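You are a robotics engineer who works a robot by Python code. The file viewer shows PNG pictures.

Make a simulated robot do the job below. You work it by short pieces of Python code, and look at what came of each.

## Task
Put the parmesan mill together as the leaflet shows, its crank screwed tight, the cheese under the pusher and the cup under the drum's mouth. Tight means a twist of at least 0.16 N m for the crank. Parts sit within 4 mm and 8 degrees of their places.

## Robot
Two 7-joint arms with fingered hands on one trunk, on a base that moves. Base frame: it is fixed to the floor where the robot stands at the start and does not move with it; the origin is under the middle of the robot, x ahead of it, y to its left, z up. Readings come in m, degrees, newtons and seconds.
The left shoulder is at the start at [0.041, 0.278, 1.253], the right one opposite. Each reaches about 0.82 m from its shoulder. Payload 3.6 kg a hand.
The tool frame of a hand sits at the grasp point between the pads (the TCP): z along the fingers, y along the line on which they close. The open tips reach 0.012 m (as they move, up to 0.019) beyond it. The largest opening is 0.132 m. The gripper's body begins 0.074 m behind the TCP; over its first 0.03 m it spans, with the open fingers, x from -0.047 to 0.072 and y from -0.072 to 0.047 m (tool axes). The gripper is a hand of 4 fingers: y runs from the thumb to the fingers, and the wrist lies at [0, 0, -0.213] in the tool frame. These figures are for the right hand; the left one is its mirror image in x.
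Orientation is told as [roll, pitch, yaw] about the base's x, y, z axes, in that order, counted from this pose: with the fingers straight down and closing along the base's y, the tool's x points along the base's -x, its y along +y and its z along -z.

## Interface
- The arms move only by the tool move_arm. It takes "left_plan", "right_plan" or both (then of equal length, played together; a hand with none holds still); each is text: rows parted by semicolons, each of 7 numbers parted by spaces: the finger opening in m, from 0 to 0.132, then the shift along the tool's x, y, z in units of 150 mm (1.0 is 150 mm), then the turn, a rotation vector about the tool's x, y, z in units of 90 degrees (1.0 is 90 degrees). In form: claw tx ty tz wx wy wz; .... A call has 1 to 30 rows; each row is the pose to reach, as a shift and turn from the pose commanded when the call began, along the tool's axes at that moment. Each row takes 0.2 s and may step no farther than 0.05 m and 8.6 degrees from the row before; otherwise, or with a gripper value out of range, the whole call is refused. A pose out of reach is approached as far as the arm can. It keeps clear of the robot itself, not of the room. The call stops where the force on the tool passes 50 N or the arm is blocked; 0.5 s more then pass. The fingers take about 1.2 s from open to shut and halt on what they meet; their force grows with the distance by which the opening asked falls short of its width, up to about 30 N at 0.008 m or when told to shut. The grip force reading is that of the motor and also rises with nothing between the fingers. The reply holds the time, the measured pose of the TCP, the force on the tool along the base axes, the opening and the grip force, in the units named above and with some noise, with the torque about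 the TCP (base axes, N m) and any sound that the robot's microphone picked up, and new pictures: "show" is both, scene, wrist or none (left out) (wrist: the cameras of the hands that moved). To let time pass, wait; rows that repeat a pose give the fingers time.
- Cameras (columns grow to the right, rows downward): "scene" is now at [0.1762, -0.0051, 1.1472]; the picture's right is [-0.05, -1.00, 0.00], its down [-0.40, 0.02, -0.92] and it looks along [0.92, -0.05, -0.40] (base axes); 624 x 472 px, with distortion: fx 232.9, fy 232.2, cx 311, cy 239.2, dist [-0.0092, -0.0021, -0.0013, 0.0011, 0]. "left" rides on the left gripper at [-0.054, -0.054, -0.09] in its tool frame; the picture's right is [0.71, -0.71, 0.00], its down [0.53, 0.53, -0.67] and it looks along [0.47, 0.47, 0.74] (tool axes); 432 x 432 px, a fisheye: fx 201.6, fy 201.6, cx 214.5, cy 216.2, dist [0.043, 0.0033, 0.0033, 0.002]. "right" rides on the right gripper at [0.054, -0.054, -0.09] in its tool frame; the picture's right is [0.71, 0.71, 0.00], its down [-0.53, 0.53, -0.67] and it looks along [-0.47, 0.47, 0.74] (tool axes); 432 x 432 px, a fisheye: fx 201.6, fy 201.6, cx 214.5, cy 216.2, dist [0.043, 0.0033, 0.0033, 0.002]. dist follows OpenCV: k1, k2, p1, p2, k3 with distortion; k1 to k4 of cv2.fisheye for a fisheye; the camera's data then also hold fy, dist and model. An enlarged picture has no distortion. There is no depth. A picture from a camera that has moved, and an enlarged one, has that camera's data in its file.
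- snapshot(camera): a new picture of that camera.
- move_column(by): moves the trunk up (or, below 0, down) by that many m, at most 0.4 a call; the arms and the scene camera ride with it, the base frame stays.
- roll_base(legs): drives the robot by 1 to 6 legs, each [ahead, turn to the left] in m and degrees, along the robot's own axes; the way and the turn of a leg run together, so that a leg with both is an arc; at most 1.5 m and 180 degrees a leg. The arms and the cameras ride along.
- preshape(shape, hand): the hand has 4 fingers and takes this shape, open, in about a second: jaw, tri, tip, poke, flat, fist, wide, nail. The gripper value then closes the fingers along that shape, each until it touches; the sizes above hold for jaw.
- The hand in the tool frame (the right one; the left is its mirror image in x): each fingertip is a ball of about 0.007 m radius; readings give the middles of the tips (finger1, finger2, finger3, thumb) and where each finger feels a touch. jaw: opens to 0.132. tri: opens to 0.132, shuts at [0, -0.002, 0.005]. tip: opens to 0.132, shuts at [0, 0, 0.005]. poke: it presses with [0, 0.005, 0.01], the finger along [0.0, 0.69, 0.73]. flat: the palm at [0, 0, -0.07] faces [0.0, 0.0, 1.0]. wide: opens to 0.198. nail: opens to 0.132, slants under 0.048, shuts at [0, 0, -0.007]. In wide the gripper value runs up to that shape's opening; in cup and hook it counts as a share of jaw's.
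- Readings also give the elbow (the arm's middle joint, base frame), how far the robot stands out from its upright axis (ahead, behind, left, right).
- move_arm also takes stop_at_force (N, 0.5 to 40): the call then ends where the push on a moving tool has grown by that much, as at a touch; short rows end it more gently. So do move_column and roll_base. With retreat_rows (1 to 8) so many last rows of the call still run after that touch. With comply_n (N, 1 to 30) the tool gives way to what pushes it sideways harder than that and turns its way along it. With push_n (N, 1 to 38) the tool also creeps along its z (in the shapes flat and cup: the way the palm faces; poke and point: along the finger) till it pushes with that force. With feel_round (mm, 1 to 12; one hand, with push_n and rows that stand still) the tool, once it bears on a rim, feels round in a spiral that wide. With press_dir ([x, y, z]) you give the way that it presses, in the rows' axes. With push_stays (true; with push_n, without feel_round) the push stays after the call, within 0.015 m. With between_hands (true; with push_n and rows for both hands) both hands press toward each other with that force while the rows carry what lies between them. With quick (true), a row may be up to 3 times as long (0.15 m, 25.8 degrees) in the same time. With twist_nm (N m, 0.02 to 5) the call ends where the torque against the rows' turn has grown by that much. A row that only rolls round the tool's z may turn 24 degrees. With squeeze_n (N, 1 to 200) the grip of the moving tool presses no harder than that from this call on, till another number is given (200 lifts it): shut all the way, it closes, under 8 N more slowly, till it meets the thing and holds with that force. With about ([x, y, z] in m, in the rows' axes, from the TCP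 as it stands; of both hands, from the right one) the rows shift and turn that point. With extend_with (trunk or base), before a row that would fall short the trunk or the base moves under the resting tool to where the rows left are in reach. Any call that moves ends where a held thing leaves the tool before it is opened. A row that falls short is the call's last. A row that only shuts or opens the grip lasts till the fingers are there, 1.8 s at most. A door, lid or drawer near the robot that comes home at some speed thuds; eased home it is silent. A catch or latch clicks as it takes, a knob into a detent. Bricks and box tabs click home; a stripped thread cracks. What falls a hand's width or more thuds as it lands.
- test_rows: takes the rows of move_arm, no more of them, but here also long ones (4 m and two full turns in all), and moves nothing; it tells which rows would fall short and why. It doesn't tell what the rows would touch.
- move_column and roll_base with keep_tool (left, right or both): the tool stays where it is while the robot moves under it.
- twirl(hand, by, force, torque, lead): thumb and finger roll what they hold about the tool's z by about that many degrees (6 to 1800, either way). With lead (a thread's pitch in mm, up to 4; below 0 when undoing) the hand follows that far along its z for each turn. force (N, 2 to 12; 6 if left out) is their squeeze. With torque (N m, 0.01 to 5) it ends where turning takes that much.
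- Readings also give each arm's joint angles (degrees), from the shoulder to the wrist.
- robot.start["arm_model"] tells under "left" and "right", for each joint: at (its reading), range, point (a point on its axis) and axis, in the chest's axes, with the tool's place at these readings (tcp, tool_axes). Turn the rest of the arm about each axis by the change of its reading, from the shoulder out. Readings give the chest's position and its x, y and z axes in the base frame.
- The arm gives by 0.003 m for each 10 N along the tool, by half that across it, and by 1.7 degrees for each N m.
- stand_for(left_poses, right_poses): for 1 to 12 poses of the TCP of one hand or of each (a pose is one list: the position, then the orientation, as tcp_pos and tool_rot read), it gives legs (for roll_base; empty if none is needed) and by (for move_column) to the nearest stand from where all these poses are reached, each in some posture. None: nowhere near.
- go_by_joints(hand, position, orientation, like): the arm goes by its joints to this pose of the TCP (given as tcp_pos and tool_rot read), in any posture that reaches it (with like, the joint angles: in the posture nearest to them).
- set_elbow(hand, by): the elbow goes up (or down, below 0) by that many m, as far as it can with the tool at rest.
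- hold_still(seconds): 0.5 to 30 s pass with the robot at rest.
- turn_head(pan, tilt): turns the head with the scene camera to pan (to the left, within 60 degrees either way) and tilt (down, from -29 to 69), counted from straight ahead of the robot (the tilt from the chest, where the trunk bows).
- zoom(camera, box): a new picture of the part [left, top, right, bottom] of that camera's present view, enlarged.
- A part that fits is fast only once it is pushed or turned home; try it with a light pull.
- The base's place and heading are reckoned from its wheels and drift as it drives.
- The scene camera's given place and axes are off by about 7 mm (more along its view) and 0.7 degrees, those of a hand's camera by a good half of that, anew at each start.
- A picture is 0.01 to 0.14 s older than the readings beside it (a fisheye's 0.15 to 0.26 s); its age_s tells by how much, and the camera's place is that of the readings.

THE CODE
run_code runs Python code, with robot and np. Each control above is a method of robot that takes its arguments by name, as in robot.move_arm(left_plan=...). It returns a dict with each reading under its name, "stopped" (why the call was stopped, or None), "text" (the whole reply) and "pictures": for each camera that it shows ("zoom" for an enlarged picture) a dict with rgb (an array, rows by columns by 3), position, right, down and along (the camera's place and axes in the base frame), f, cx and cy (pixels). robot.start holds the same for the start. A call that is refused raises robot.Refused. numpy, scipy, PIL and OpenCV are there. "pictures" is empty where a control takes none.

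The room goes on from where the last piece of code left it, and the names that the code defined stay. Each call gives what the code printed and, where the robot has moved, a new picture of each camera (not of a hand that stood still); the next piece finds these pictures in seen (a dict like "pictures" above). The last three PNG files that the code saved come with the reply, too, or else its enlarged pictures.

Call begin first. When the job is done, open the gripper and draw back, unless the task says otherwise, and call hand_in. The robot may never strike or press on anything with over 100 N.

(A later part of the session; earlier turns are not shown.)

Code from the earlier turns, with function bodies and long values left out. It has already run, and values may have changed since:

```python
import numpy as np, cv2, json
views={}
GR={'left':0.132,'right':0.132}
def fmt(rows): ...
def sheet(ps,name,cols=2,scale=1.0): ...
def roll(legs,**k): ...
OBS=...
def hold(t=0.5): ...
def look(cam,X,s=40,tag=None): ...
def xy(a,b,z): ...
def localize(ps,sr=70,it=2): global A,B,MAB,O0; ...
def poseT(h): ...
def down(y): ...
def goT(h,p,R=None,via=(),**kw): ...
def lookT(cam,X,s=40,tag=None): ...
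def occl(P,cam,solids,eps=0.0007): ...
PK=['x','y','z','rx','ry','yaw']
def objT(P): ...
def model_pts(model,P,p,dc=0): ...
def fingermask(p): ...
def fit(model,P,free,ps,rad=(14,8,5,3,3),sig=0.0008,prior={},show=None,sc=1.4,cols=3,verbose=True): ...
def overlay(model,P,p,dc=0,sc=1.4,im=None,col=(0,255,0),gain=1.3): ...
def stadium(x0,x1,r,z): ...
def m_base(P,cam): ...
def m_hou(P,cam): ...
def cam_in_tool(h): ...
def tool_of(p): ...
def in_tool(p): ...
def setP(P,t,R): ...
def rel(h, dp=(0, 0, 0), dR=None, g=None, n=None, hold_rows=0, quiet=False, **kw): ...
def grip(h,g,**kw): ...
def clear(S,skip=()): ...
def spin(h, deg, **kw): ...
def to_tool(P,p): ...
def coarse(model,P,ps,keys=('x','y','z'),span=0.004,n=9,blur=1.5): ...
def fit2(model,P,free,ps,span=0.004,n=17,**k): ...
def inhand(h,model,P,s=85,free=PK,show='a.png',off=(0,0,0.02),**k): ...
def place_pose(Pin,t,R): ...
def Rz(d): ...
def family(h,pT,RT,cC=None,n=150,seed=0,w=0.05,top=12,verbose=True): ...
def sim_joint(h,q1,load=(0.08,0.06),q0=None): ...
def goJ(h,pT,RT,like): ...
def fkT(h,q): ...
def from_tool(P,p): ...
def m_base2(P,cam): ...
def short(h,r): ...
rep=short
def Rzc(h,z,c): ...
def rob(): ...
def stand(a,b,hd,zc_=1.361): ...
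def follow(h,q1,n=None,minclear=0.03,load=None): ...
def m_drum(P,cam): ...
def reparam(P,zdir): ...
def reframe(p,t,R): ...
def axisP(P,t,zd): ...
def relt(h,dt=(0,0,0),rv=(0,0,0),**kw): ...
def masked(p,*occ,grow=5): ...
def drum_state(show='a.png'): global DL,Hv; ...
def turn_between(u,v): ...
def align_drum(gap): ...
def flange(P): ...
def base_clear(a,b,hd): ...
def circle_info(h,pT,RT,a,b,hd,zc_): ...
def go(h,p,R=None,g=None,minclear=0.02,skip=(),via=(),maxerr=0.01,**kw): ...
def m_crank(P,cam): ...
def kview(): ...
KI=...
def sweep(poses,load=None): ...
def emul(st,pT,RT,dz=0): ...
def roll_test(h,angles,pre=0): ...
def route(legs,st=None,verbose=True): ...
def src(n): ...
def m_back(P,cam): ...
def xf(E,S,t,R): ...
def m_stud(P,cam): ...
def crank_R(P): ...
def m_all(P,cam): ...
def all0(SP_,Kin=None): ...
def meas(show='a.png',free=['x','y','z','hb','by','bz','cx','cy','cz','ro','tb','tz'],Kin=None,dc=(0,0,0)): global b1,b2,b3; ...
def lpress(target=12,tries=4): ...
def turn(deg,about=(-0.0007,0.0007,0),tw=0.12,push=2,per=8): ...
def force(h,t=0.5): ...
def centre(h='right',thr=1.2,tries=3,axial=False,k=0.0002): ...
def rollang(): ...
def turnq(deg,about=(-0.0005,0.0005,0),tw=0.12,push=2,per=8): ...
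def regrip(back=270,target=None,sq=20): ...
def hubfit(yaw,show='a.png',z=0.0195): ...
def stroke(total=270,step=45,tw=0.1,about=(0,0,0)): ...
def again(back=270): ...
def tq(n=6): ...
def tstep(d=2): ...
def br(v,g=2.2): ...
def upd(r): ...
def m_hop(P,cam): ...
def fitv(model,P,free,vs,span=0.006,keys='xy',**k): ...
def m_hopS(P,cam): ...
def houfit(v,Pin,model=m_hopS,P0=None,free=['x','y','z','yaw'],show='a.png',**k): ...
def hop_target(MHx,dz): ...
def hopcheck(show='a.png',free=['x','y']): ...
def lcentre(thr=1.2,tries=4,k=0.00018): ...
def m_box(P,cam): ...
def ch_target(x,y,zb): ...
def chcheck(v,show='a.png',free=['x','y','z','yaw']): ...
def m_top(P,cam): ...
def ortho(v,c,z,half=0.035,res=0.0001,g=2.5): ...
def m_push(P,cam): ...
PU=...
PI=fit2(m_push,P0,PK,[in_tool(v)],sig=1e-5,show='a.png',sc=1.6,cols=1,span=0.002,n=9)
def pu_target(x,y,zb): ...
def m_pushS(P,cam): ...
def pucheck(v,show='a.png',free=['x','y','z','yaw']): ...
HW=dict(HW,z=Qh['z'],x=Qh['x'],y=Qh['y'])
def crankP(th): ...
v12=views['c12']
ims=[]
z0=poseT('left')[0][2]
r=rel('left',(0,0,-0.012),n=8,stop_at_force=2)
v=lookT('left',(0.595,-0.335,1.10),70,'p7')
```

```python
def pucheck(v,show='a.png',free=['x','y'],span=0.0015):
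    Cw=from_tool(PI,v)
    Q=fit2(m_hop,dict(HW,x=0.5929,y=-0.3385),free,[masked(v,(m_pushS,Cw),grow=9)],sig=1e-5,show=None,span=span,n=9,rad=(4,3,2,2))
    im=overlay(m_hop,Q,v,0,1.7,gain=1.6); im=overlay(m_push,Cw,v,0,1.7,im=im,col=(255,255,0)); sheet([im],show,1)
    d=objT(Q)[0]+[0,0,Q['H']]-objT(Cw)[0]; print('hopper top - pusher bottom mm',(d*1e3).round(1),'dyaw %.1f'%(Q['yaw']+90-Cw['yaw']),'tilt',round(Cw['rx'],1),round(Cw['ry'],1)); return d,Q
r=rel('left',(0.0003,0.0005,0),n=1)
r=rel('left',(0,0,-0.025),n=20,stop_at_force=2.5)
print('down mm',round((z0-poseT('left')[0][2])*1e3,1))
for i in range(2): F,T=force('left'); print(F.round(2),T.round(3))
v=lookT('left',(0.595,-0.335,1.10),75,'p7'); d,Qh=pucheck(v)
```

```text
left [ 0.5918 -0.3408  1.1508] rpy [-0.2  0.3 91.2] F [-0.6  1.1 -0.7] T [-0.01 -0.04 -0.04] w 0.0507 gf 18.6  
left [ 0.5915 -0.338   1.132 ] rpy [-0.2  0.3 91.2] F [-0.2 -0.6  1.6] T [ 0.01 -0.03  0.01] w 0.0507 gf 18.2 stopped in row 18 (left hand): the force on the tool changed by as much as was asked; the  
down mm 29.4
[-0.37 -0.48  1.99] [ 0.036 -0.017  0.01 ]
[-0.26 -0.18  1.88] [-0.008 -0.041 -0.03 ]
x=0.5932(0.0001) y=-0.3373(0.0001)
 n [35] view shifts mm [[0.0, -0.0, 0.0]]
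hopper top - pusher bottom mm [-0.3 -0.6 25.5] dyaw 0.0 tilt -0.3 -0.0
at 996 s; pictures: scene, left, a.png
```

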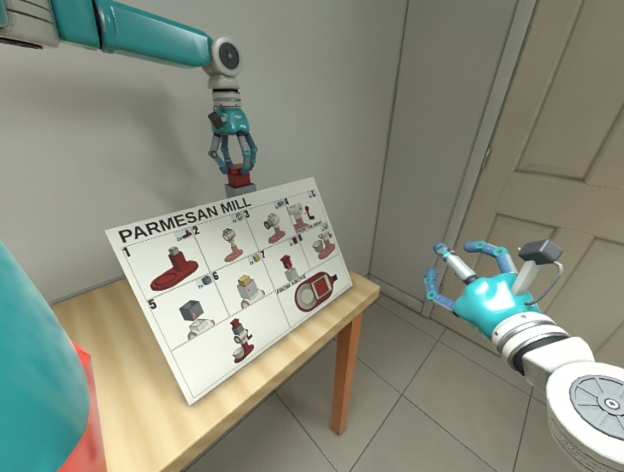

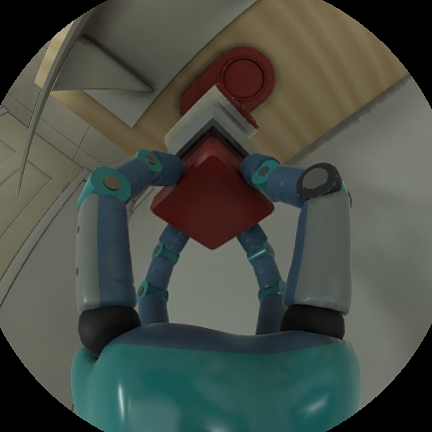

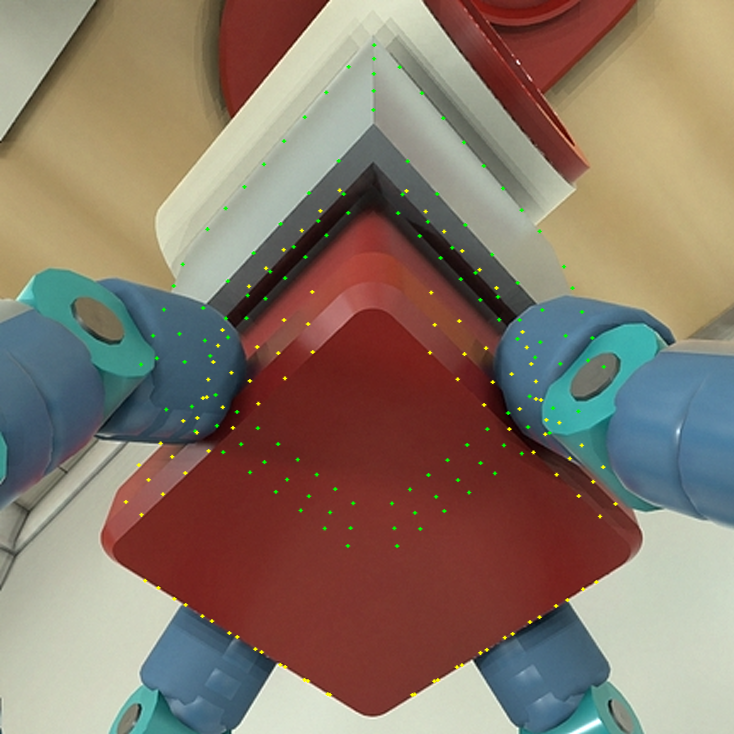

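```python
def drag(d=(-0.0022,0.0026),back=(0.0012,-0.0016)):
    rel('left',(0,0,0.004),n=2,quiet=True)
    rel('left',(back[0],back[1],0),n=2,hold_rows=1,quiet=True); F,T=force('left'); print('back',poseT('left')[0],F.round(1))
    r=rel('left',(0,0,-0.006),n=8,stop_at_force=2.5,quiet=True); F,T=force('left'); print('down',poseT('left')[0],F.round(1))
    for i in range(3):
        rel('left',(d[0]/3,d[1]/3,0),n=2,hold_rows=1,quiet=True); F,T=force('left'); print('drag',poseT('left')[0],F.round(1))
        if np.hypot(F[0],F[1])>1.6: break
def peek(show='a.png'):
    global PIN
    PIN=poseT('left')[0].copy()
    rel('left',(0,0,0.004),n=3,quiet=True)
    F,T=force('left')
    if np.hypot(F[0],F[1])>0.7: rel('left',np.clip([F[0]*0.0007,F[1]*0.0007,0],-0.001,0.001),n=1,quiet=True)
    r=rel('left',(0,0,0.04),n=12,quiet=True)
    rel('left',(-0.05,-0.05,0.0),n=5,quiet=True); hold(0.5)
    v=lookT('left',(0.592,-0.338,1.075),55,'c14'); print('cam',v['position'].round(4))
    return v
def cheese_pos(v,show='a.png'):
    Qh=fit2(m_hop,dict(HW,x=0.5922,y=-0.3383,z=1.031),['x','y','z','yaw'],[v],sig=1e-5,show=None,span=0.002,n=9,rad=(4,3,2,2))
    im=ortho(v,(Qh['x'],Qh['y']),Qh['z']+Qh['H']-0.0265)
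    for d in (-0.022,0.022):
        k=int(350+d/0.0001); cv2.line(im,(k,0),(k,699),(0,255,0),1); cv2.line(im,(0,k),(699,k),(0,255,0),1)
    sheet([im,overlay(m_hop,Qh,v,0,1.6,gain=1.8)],show,2)
drag()
v=peek(); cheese_pos(v)
```

```text
back [ 0.5944 -0.3409  1.1361] [-0.8  1.1 -0.8]
down [ 0.593  -0.34    1.1315] [-0.7  1.6  2. ]
drag [ 0.5932 -0.3398  1.1315] [-2.1  0.5  2. ]
cam [ 0.593  -0.3371  1.2592]
x=0.5916(0.0001) y=-0.3385(0.0001) z=1.0310(0.0003) yaw=0.29(0.20)
 n [90] view shifts mm [[0.0, 0.0, -0.0]]
at 1011 s; pictures: scene, left, a.png
```

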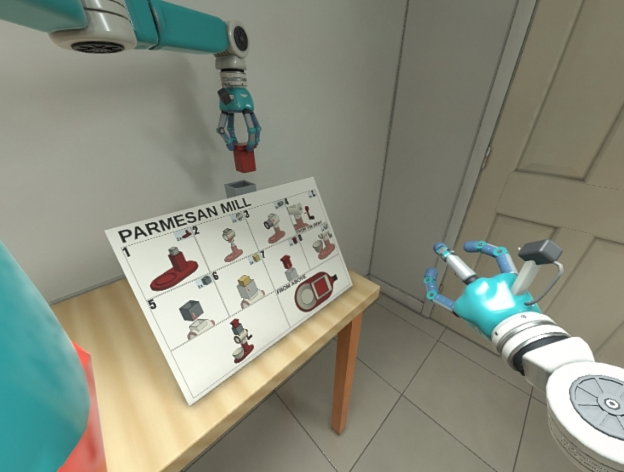

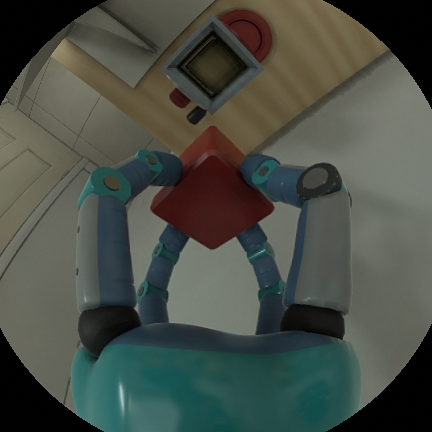

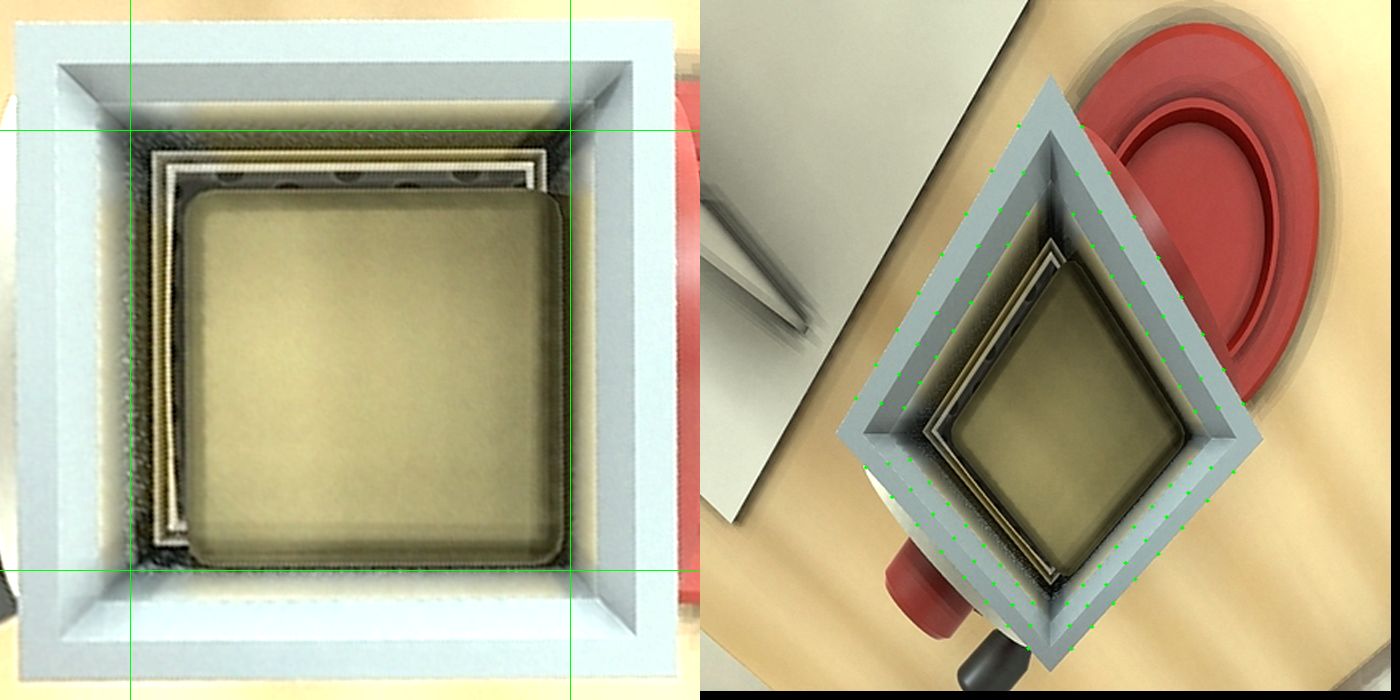

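```python
rel('left',(0.0,0.029,0),n=3,quiet=True); hold(0.5)
v=lookT('left',(0.592,-0.338,1.06),42,'c15'); print(v['position'].round(4))
Qh=fit2(m_hop,dict(HW,x=0.5922,y=-0.3383,z=1.031),['x','y','z','yaw'],[v],sig=1e-5,show=None,span=0.002,n=9,rad=(4,3,2,2))
ims=[]
for z in (Qh['z']+Qh['H']-0.0265,Qh['z']+Qh['H']-0.0695):
    im=ortho(v,(Qh['x'],Qh['y']),z,g=3.5)
    for d in (-0.0188,0.0188):
        k=int(350+d/0.0001); cv2.line(im,(k,0),(k,699),(0,255,0),1); cv2.line(im,(0,k),(699,k),(0,255,0),1)
    ims.append(im)
sheet(ims,'a.png',2)
```

```text
[ 0.5941 -0.3095  1.2615]
x=0.5921(0.0000) y=-0.3390(0.0000) z=1.0323(0.0002) yaw=0.34(0.12)
 n [110] view shifts mm [[0.0, -0.0, -0.0]]
at 1013 s; pictures: scene, left, a.png
```

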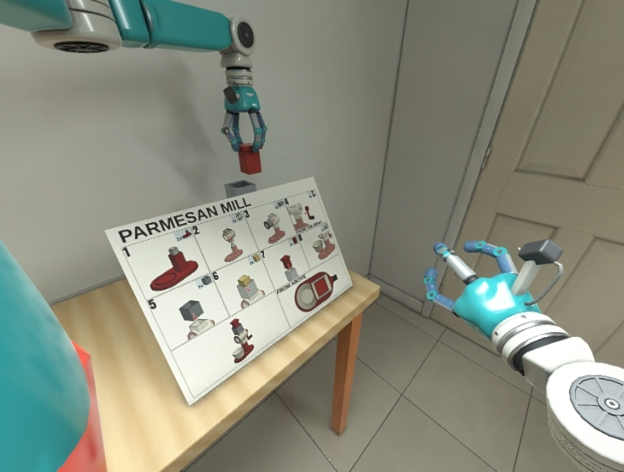

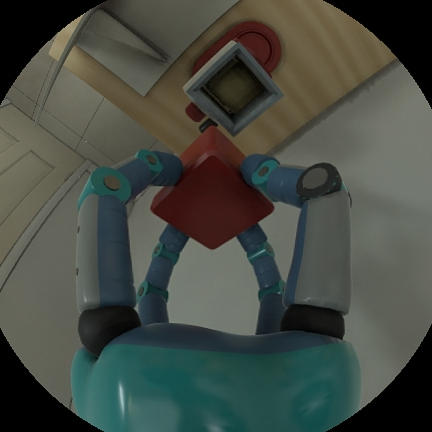

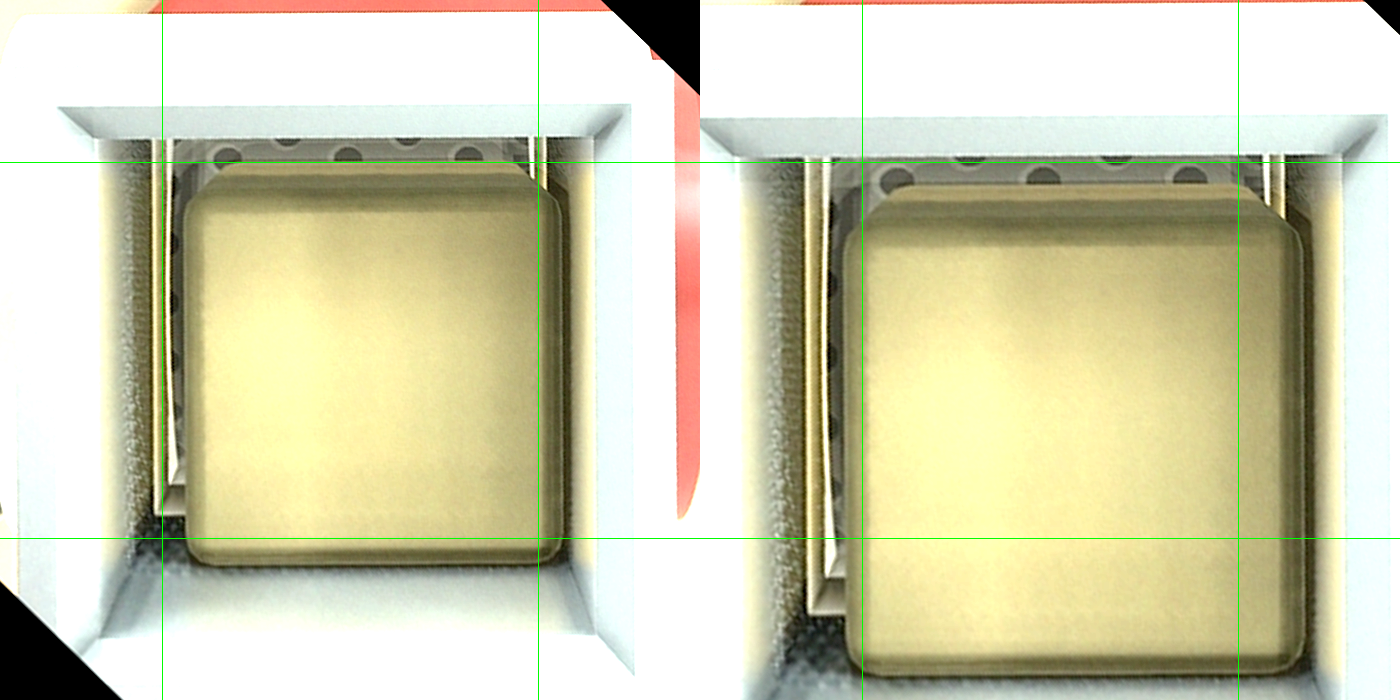

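```python
def enter():
    p,R=pu_target(0.5929,-0.3385,1.10)
    goT('left',p+[0,0,0.012],R,minclear=0.0); goT('left',p+[0,0,-0.005],R,minclear=0.0)
    for i in range(2):
        hold(0.5); v=lookT('left',(0.595,-0.335,1.10),65,'p7'); d,Qh=pucheck(v,span=0.002)
        if np.hypot(d[0],d[1])<0.0008: break
        rel('left',np.clip([d[0],d[1],0],-0.002,0.002),n=1,quiet=True)
    r=rel('left',(0,0,-0.026),n=14,stop_at_force=3)
    F,T=force('left',1.0); print('in',poseT('left')[0],F.round(1),T.round(2))
    return r
r=enter()
```

```text
left at [ 0.5929 -0.3378  1.1793] err 0.0009 rot err 0.2 F [-0.3  0.  -0.1] w 0.0507 q [ 50.  88. -49.  76.  95. -89.  -0.] elbow [ 0.88 -0.3   1.39] [(0.078, 'tower', 'finger'), (0.107, 'leaf', 'finger')]  
left at [ 0.5918 -0.3395  1.1633] err 0.0014 rot err 0.2 F [-0.1 -0.7  0.1] w 0.0507 q [ 49.  87. -50.  75.  95. -87.  -1.] elbow [ 0.88 -0.3   1.39] [(0.062, 'tower', 'finger'), (0.099, 'leaf', 'finger')]  
x=0.5926(0.0001) y=-0.3389(0.0001)
 n [78] view shifts mm [[0.0, -0.0, 0.0]]
hopper top - pusher bottom mm [-0.6 -1.  -6.9] dyaw -0.1 tilt -0.1 -0.2
x=0.5926(0.0001) y=-0.3384(0.0001)
 n [79] view shifts mm [[0.0, -0.0, 0.0]]
hopper top - pusher bottom mm [ 0.1 -0.2 -6.6] dyaw -0.1 tilt -0.1 -0.2
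left [ 0.5921 -0.3395  1.1376] rpy [ 0.2  0.1 91.2] F [ 0.5 -0.3 -0.8] T [ 0.05 -0.02  0.01] w 0.0507 gf 17.9  
in [ 0.5921 -0.3396  1.138 ] [-0.2 -0.  -0.8] [0.03 0.03 0.01]
at 1020 s; pictures: scene, left, a.png
```

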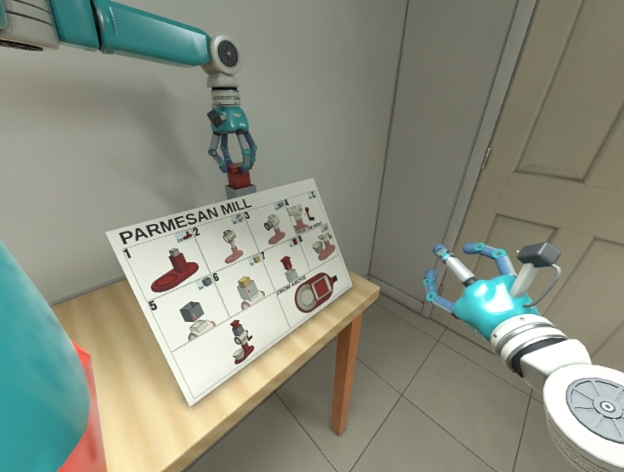

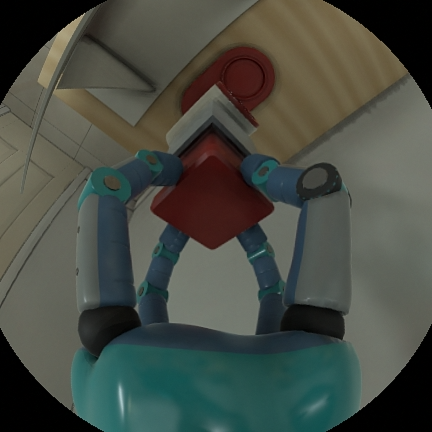

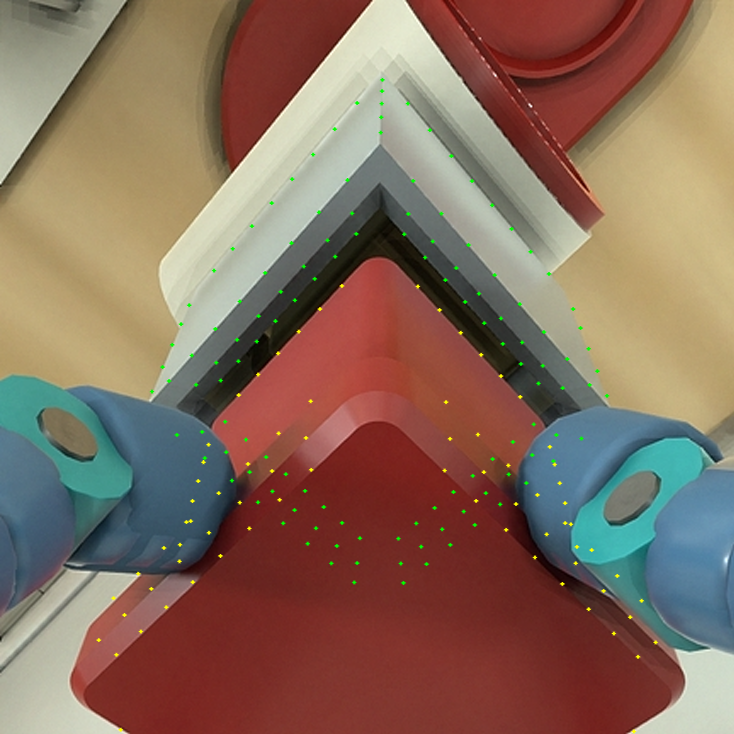

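```python
def path(h,pts,**kw):
    p,R=poseT(h); rows=[[GR[h],*(R.T@np.array(d)/0.15),0,0,0] for d in pts]
    r=upd(robot.move_arm(**{h+'_plan':fmt(rows)},**kw)); rep(h,r); return r
def lin(a,b,n): return [np.array(a)+(np.array(b)-np.array(a))*i/n for i in range(1,n+1)]
zp=1.1325-poseT('left')[0][2]-0.0022
A0=(0.0011,-0.0012,-0.003); A1=(0.0011,-0.0012,zp); A2=(-0.0014,0.0016,zp)
r=path('left',lin((0,0,0),A0,2)+lin(A0,A1,6)+[A1]*2+lin(A1,A2,8)+[A2]*3,stop_at_force=8)
F,T=force('left',1.0); print(F.round(1),T.round(2))
r=path('left',lin((0,0,0),(0,0,0.005),5)+lin((0,0,0.005),(0.0013,-0.0014,0.008),2))
v=peek(); cheese_pos(v)
```

```text
left [ 0.5911 -0.3386  1.1325] rpy [ 0.2  0.2 91.2] F [ 0.8 -0.6  3.7] T [-0.03 -0.04 -0.02] w 0.0508 gf 17.4  
[ 0.5 -0.1  3.9] [ 0.01 -0.   -0.02]
left [ 0.5915 -0.3381  1.1385] rpy [ 0.   0.2 91.2] F [-0.5  0.6 -0.5] T [ 0.    0.01 -0.01] w 0.0506 gf 18.2  
cam [ 0.5946 -0.3354  1.2678]
x=0.5924(0.0001) y=-0.3382(0.0001) z=1.0312(0.0004) yaw=0.28(0.20)
 n [92] view shifts mm [[-0.0, -0.0, -0.0]]
at 1035 s; pictures: scene, left, a.png
```

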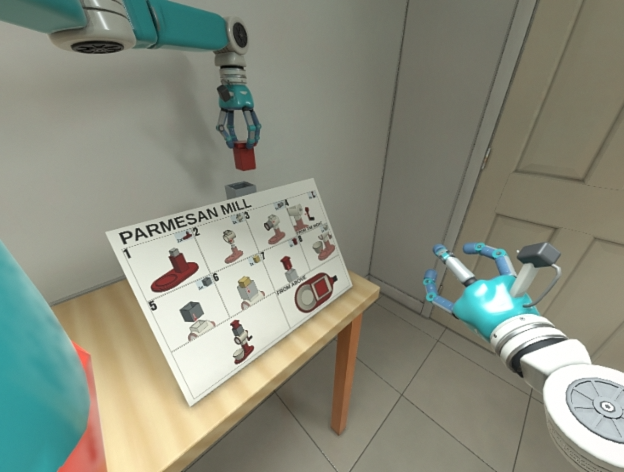

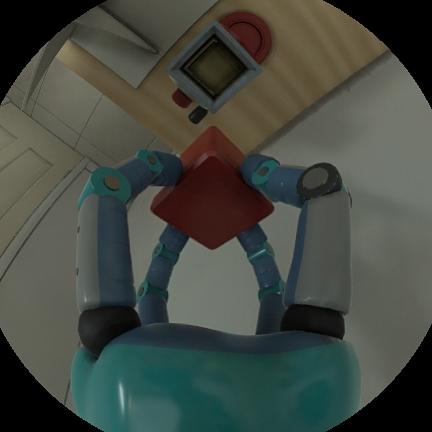

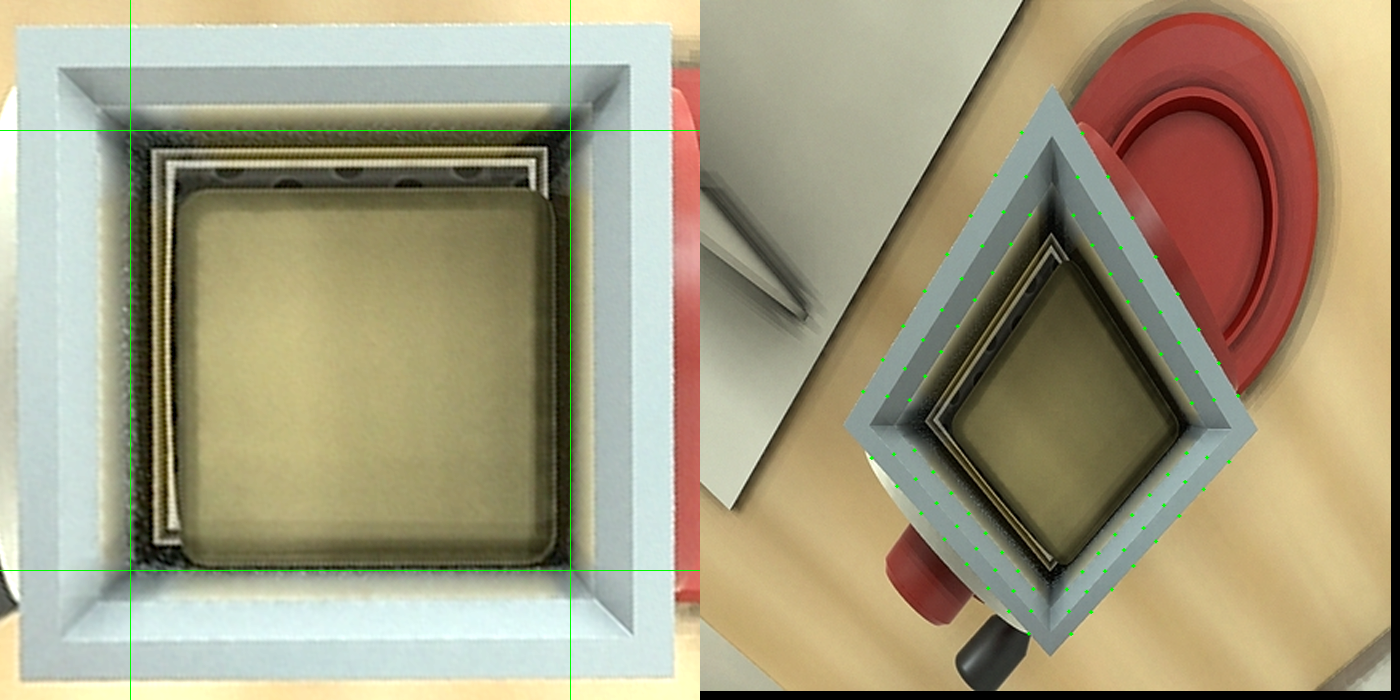

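```python
def strokes(n=2,s0=(0.0011,-0.0013),s1=(-0.0015,0.0018),press=0.002):
    for k in range(n):
        zp=1.1325-poseT('left')[0][2]-press
        A0=(s0[0],s0[1],-0.002); A1=(s0[0],s0[1],zp); A2=(s1[0],s1[1],zp); A3=(s1[0],s1[1],-0.002)
        r=path('left',lin((0,0,0),A0,2)+lin(A0,A1,6)+[A1]*1+lin(A1,A2,8)+[A2]*2+lin(A2,A3,5)+lin(A3,(0,0,0),2),stop_at_force=8)
        assert not r['stopped']
def side():
    rel('left',(0.0,0.029,0),n=3,quiet=True); hold(0.5)
    v=lookT('left',(0.592,-0.338,1.06),42,'c15'); print(v['position'].round(4))
    Qh=fit2(m_hop,dict(HW,x=0.5922,y=-0.3383,z=1.031),['x','y','z','yaw'],[v],sig=1e-5,show=None,span=0.002,n=9,rad=(4,3,2,2))
    ims=[]
    for z in (Qh['z']+Qh['H']-0.0265,Qh['z']+Qh['H']-0.0695):
        im=ortho(v,(Qh['x'],Qh['y']),z,g=3.0)
        for d in (-0.0188,0.0188):
            k=int(350+d/0.0001); cv2.line(im,(k,0),(k,699),(0,255,0),1); cv2.line(im,(0,k),(699,k),(0,255,0),1)
        ims.append(im)
    sheet(ims,'a.png',2)
r=enter(); assert not r['stopped']
strokes(2)
v=peek(); side()
```

```text
left at [ 0.592  -0.3383  1.1768] err 0.0028 rot err 0.1 F [ 0.  -0.1 -0.6] w 0.0507 q [ 50.  88. -49.  75.  94. -89.  -0.] elbow [ 0.88 -0.3   1.39] [(0.076, 'tower', 'finger'), (0.106, 'leaf', 'finger')]  
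left at [ 0.5925 -0.3377  1.1636] err 0.0013 rot err 0.1 F [-0.8 -0.3 -1.5] w 0.0507 q [ 49.  87. -50.  75.  94. -88.  -1.] elbow [ 0.88 -0.3   1.39] [(0.062, 'tower', 'finger'), (0.099, 'leaf', 'finger')]  
x=0.5932(0.0001) y=-0.3374(0.0001)
 n [78] view shifts mm [[0.0, -0.0, 0.0]]
hopper top - pusher bottom mm [-0.2 -1.3 -6.5] dyaw 0.0 tilt -0.2 -0.2
x=0.5926(0.0001) y=-0.3380(0.0001)
 n [77] view shifts mm [[0.0, -0.0, 0.0]]
hopper top - pusher bottom mm [-0.7  0.1 -6.5] dyaw 0.1 tilt -0.2 -0.2
left [ 0.5916 -0.3398  1.1395] rpy [ 0.   0.1 91.2] F [-0.6  1.4 -0.2] T [ 0.04  0.   -0.03] w 0.0507 gf 17.9  
in [ 0.5916 -0.3398  1.1397] [-0.6  1.5 -0.6] [ 0.07 -0.01 -0.03]
left [ 0.5931 -0.3388  1.1385] rpy [ 0.   0.2 91.2] F [0. 0. 0.] T [-0.02  0.01 -0.02] w 0.0507 gf 17.6  
left [ 0.5931 -0.3402  1.1381] rpy [ 0.   0.2 91.2] F [ 0.6  0.4 -0.7] T [-0.03 -0.03  0.01] w 0.0507 gf 18.6  
cam [ 0.5948 -0.3338  1.2696]
[ 0.5957 -0.3067  1.2708]
x=0.5922(0.0001) y=-0.3383(0.0001) z=1.0319(0.0003) yaw=0.45(0.15)
 n [106] view shifts mm [[0.0, -0.0, 0.0]]
at 1062 s; pictures: scene, left, a.png
```

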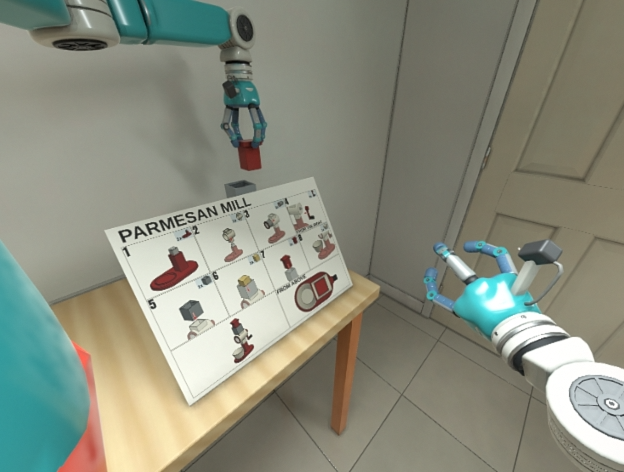

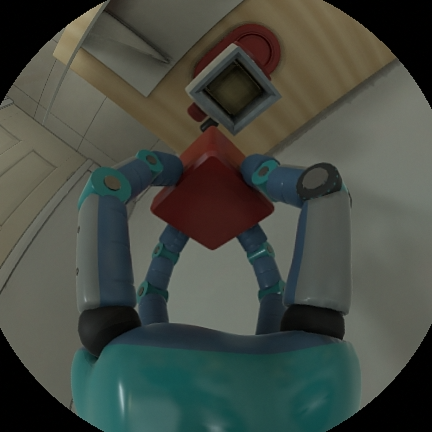

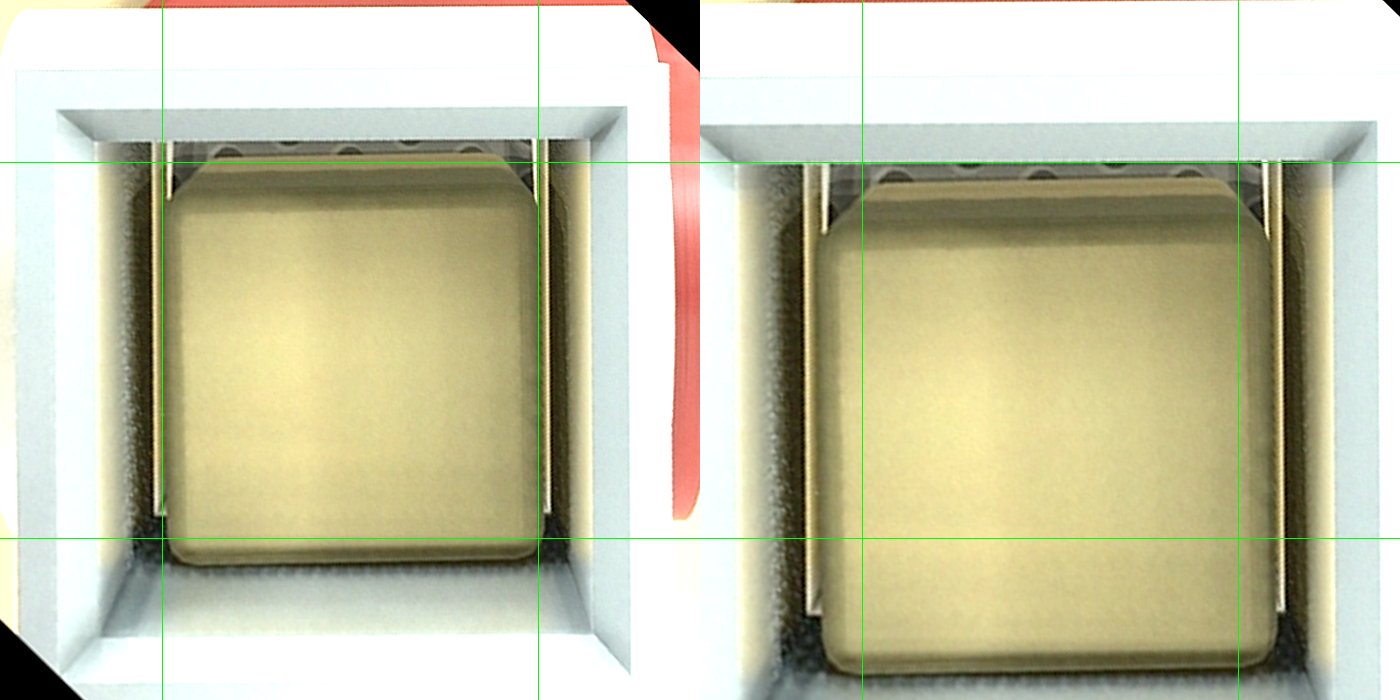

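```python
r=enter(); assert not r['stopped']
F,T=force('left',1.0)
if np.hypot(F[0],F[1])>0.8:
    rel('left',np.clip([F[0]*0.0006,F[1]*0.0006,0],-0.001,0.001),n=1,hold_rows=1); print(force('left',1.0))
r=rel('left',(0,0.0002,-0.009),n=12,stop_at_force=1.8)
F,T=force('left',1.0); print(poseT('left')[0],F.round(1))
v=lookT('left',(0.595,-0.335,1.10),75,'p7'); d,Qh=pucheck(v)
```

```text
left at [ 0.5913 -0.3402  1.1769] err 0.0034 rot err 0.2 F [-0.5  0.7 -0.4] w 0.0507 q [ 52.  88. -52.  74.  95. -89.  -1.] elbow [ 0.88 -0.3   1.39] [(0.076, 'tower', 'finger'), (0.108, 'leaf', 'finger')]  
left at [ 0.5909 -0.3387  1.1617] err 0.0018 rot err 0.6 F [ 0.2 -0.2 -0.6] w 0.0507 q [ 50.  88. -52.  75.  95. -87.  -1.] elbow [ 0.88 -0.3   1.39] [(0.061, 'tower', 'finger'), (0.098, 'leaf', 'finger')]  
x=0.5917(0.0001) y=-0.3391(0.0001)
 n [76] view shifts mm [[0.0, 0.0, 0.0]]
hopper top - pusher bottom mm [-0.3 -1.4 -5.5] dyaw 0.5 tilt -0.2 -0.1
x=0.5924(0.0001) y=-0.3383(0.0001)
 n [78] view shifts mm [[0.0, -0.0, 0.0]]
hopper top - pusher bottom mm [ 0.1  0.2 -5.3] dyaw 0.6 tilt -0.1 -0.1
left [ 0.5936 -0.3395  1.1383] rpy [-0.1  0.1 90.6] F [ 0.6 -0.3 -0.2] T [0.   0.01 0.  ] w 0.0507 gf 18.1  
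in [ 0.5937 -0.3395  1.1383] [-0.3 -0.  -0.6] [-0.   -0.05  0.  ]
left [ 0.5928 -0.3404  1.1318] rpy [ 0.   0.2 90.7] F [ 0.3  1.  -0.1] T [ 0.03 -0.01  0.01] w 0.0511 gf 17.5 stopped in row 10 (left hand): the force on the tool changed by as much as was asked; the  
[ 0.5922 -0.3392  1.1316] [0.2 0.2 1.3]
x=0.5920(0.0001) y=-0.3388(0.0001)
 n [34] view shifts mm [[-0.0, -0.0, 0.0]]
hopper top - pusher bottom mm [-0.8  0.2 25. ] dyaw 0.5 tilt -0.1 -0.2
at 1074 s; pictures: scene, left, a.png
```

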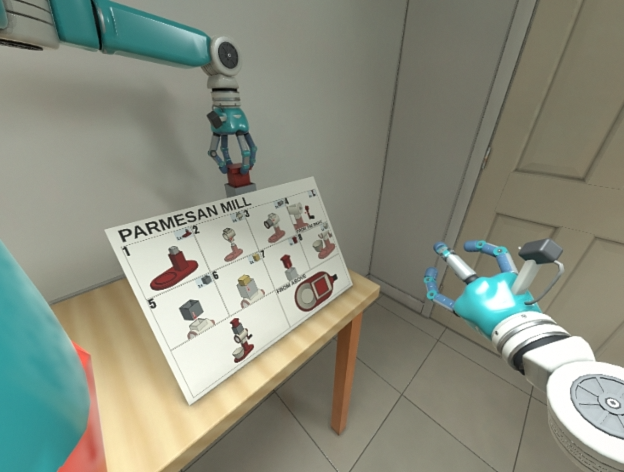

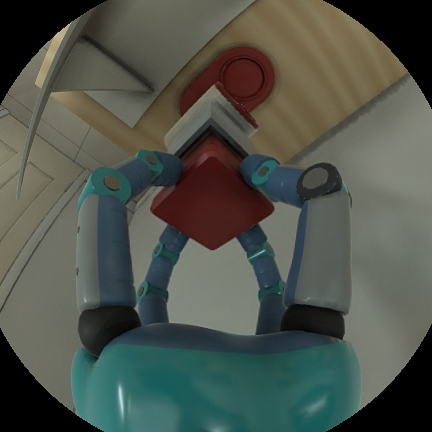

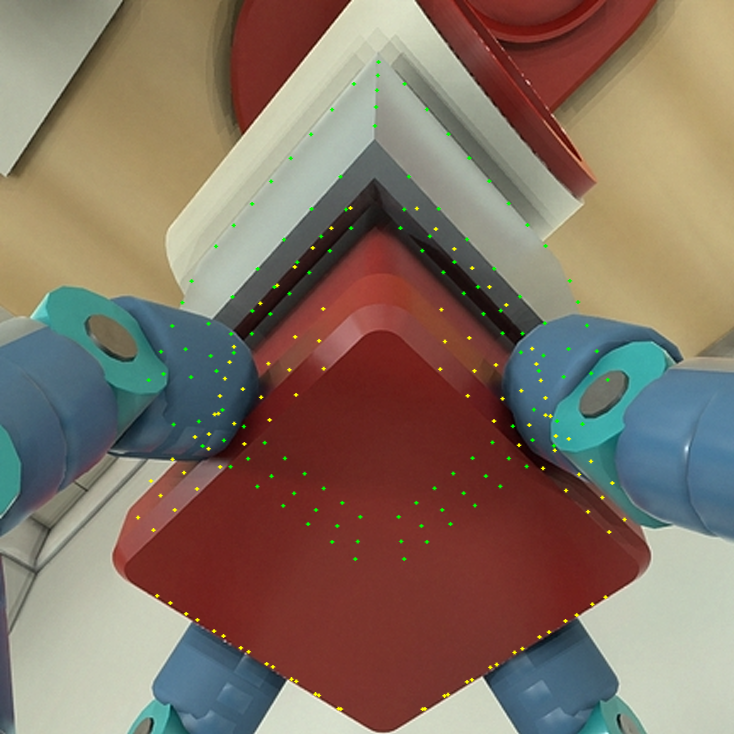

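```python
r=grip('left',0.075)
r=rel('left',(0,0,0.045),n=6)
hold(1.0)
v=lookT('left',(0.595,-0.335,1.10),70,'p9'); s=lookT('scene',(0.592,-0.338,1.10),22,'p10')
PW=dict(PU,x=0.592,y=-0.3385,z=1.0625,yaw=0.3)
def tower(vs,show='a.png'):
    ims=[]
    for v in vs:
        P=fit2(m_push,PW,PK if v['cam']!='scene' else ['x','y','z','rx','ry'],[v],sig=1e-5,show=None,span=0.003,n=13,rad=(5,4,3,2,2),prior={'x':0.003,'y':0.003,'z':0.003})
        H=fit2(m_hop,dict(HW,x=0.5922,y=-0.3385,z=1.031),['x','y','z'],[masked(v,(m_pushS,P),grow=9)],sig=1e-5,show=None,span=0.002,n=9,rad=(4,3,2,2),prior={'x':0.003,'y':0.003,'z':0.003})
        t,R=objT(P); print('pusher foot',((t-objT(H)[0])*1e3).round(1),'cap',((t+R[:,2]*P['H']-objT(H)[0])*1e3).round(1))
        im=overlay(m_hop,H,v,0,1.4,gain=1.6); ims.append(overlay(m_push,P,v,0,1.4,im=im,col=(255,255,0)))
    sheet(ims,show,2)
tower([v,s])
```

```text
left [ 0.5921 -0.3399  1.1311] rpy [-0.   0.2 90.6] F [-0.  -0.1  0.9] T [ 0.02  0.01 -0.05] w 0.0739 gf 0.0  
left [ 0.5932 -0.3397  1.1762] rpy [ 0.   0.2 90.7] F [0.6 0.5 0.5] T [-0.03 -0.03  0.  ] w 0.0745 gf 0.1  
x=0.5924(0.0002) y=-0.3403(0.0002) z=1.0649(0.0004) rx=-0.44(0.19) ry=-0.40(0.19) yaw=0.38(0.29)
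 n [94] view shifts mm [[-0.0, 0.0, -0.0]]
x=0.5913(0.0002) y=-0.3393(0.0002) z=1.0302(0.0014)
 n [56] view shifts mm [[-0.0, 0.0, -0.0]]
pusher foot [ 1.2 -1.  34.7] cap [  0.7  -0.5 103.8]
x=0.5951(0.0009) y=-0.3353(0.0019) z=1.0647(0.0004) rx=0.36(0.15) ry=0.00(0.16)
 n [69] view shifts mm [[-0.0, -0.0, -0.0]]
x=0.5923(0.0009) y=-0.3402(0.0018) z=1.0305(0.0006)
 n [15] view shifts mm [[0.0, 0.0, 0.0]]
pusher foot [ 2.8  4.8 34.1] cap [  2.8   4.4 103.2]
at 1078 s; pictures: scene, left, a.png
```

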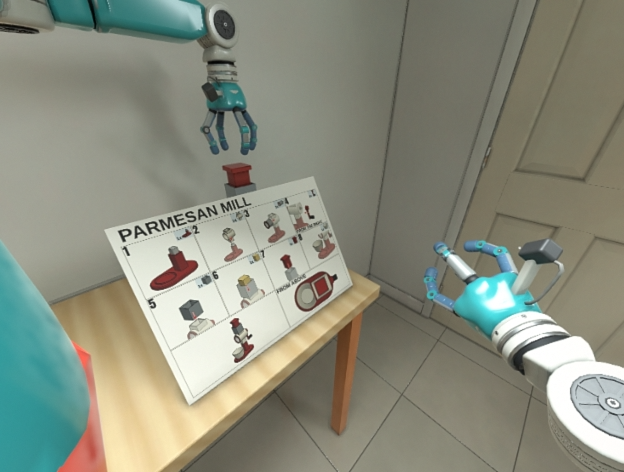

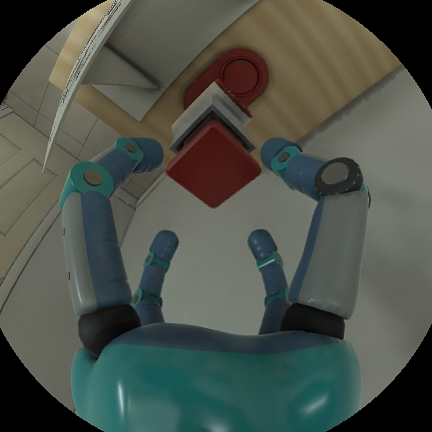

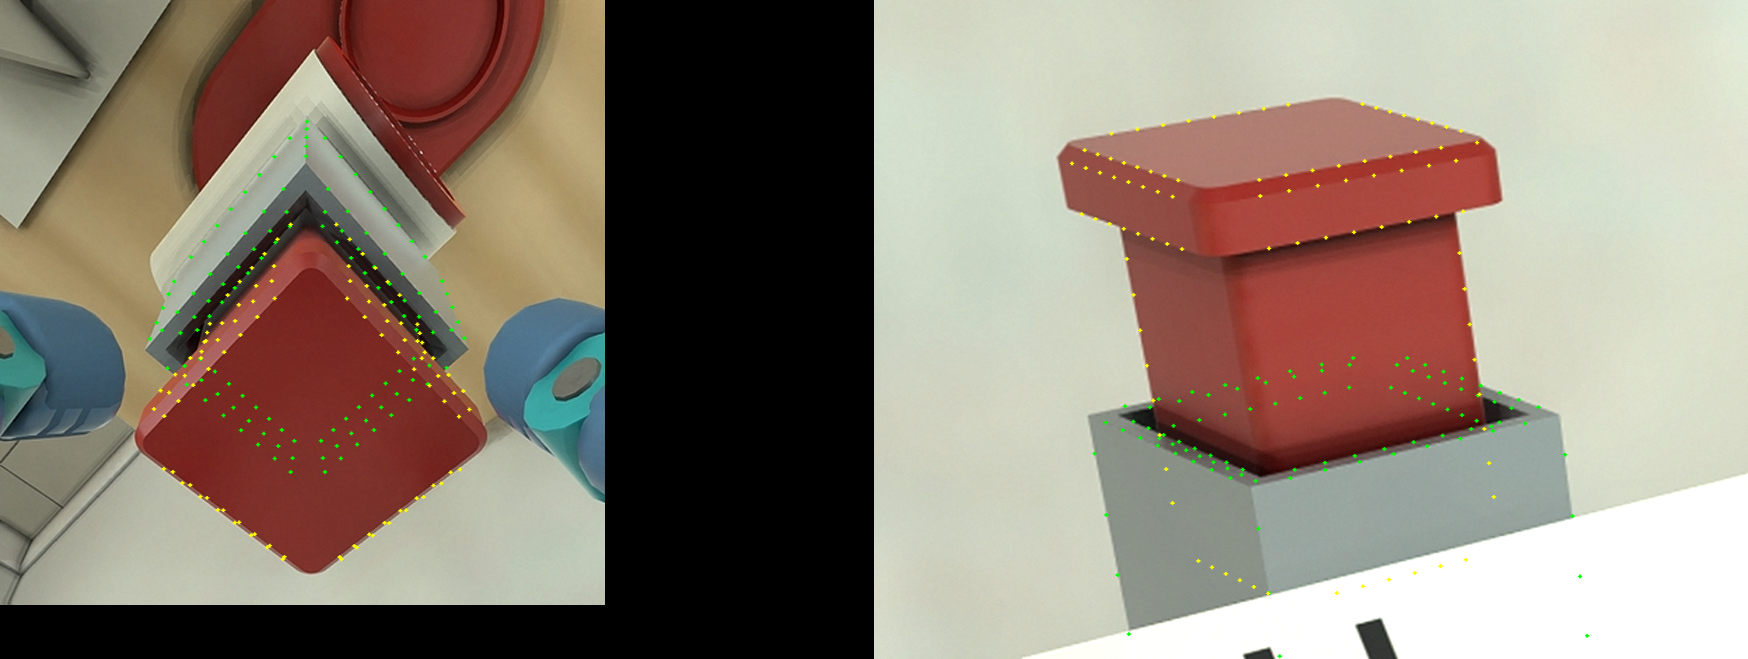

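```python
OBS['tower']=([0.562,-0.368,1.0],[0.622,-0.309,1.136])
goT('left',(0.72,-0.30,1.21),down(45),via=[((0.60,-0.338,1.20),down(85))],g=0.10,minclear=0.015)
legs=[[-0.42,0]]; sweep(route(legs))
r=roll(legs)
localize([look('scene',xy(0.67,-0.13,0.97),70)])
print(poseT('left')[0])
sheet([views['cup1'],lookT('left',(1.38,-0.11,0.87),70,'k1')],'a.png',2,1.3)
```

```text
left at [ 0.7209 -0.2998  1.2097] err 0.0010 rot err 0.2 F [-0.2  1.2  1.2] w 0.097 q [ 38. 119. -51. 108. 112. -73. -42.] elbow [ 1.   -0.29  1.5 ] [(0.085, 'tower', 'finger'), (0.103, 'leaf', 'finger')]  
ends [   1.428    0.294 -178.1  ]
sweep [(0.085, 'tower', 'l finger'), (0.101, 'leaf', 'l finger'), (0.149, 'island', 'r elbow'), (0.174, 'mill', 'l finger')] base 0.109
t=1082.7 stopped=None
  stops so far: 1
base (1.431, 0.297, -178.3)
localize n 90 shift mm [-3.4  1.7] deg -0.16 res 0.09
localize n 90 shift mm [-0.1 -0.2] deg -0.00 res 0.09
base (1.432, 0.297, -178.1)
[ 1.1478 -0.2854  1.2114]
at 1083 s; pictures: scene, right, left, a.png
```

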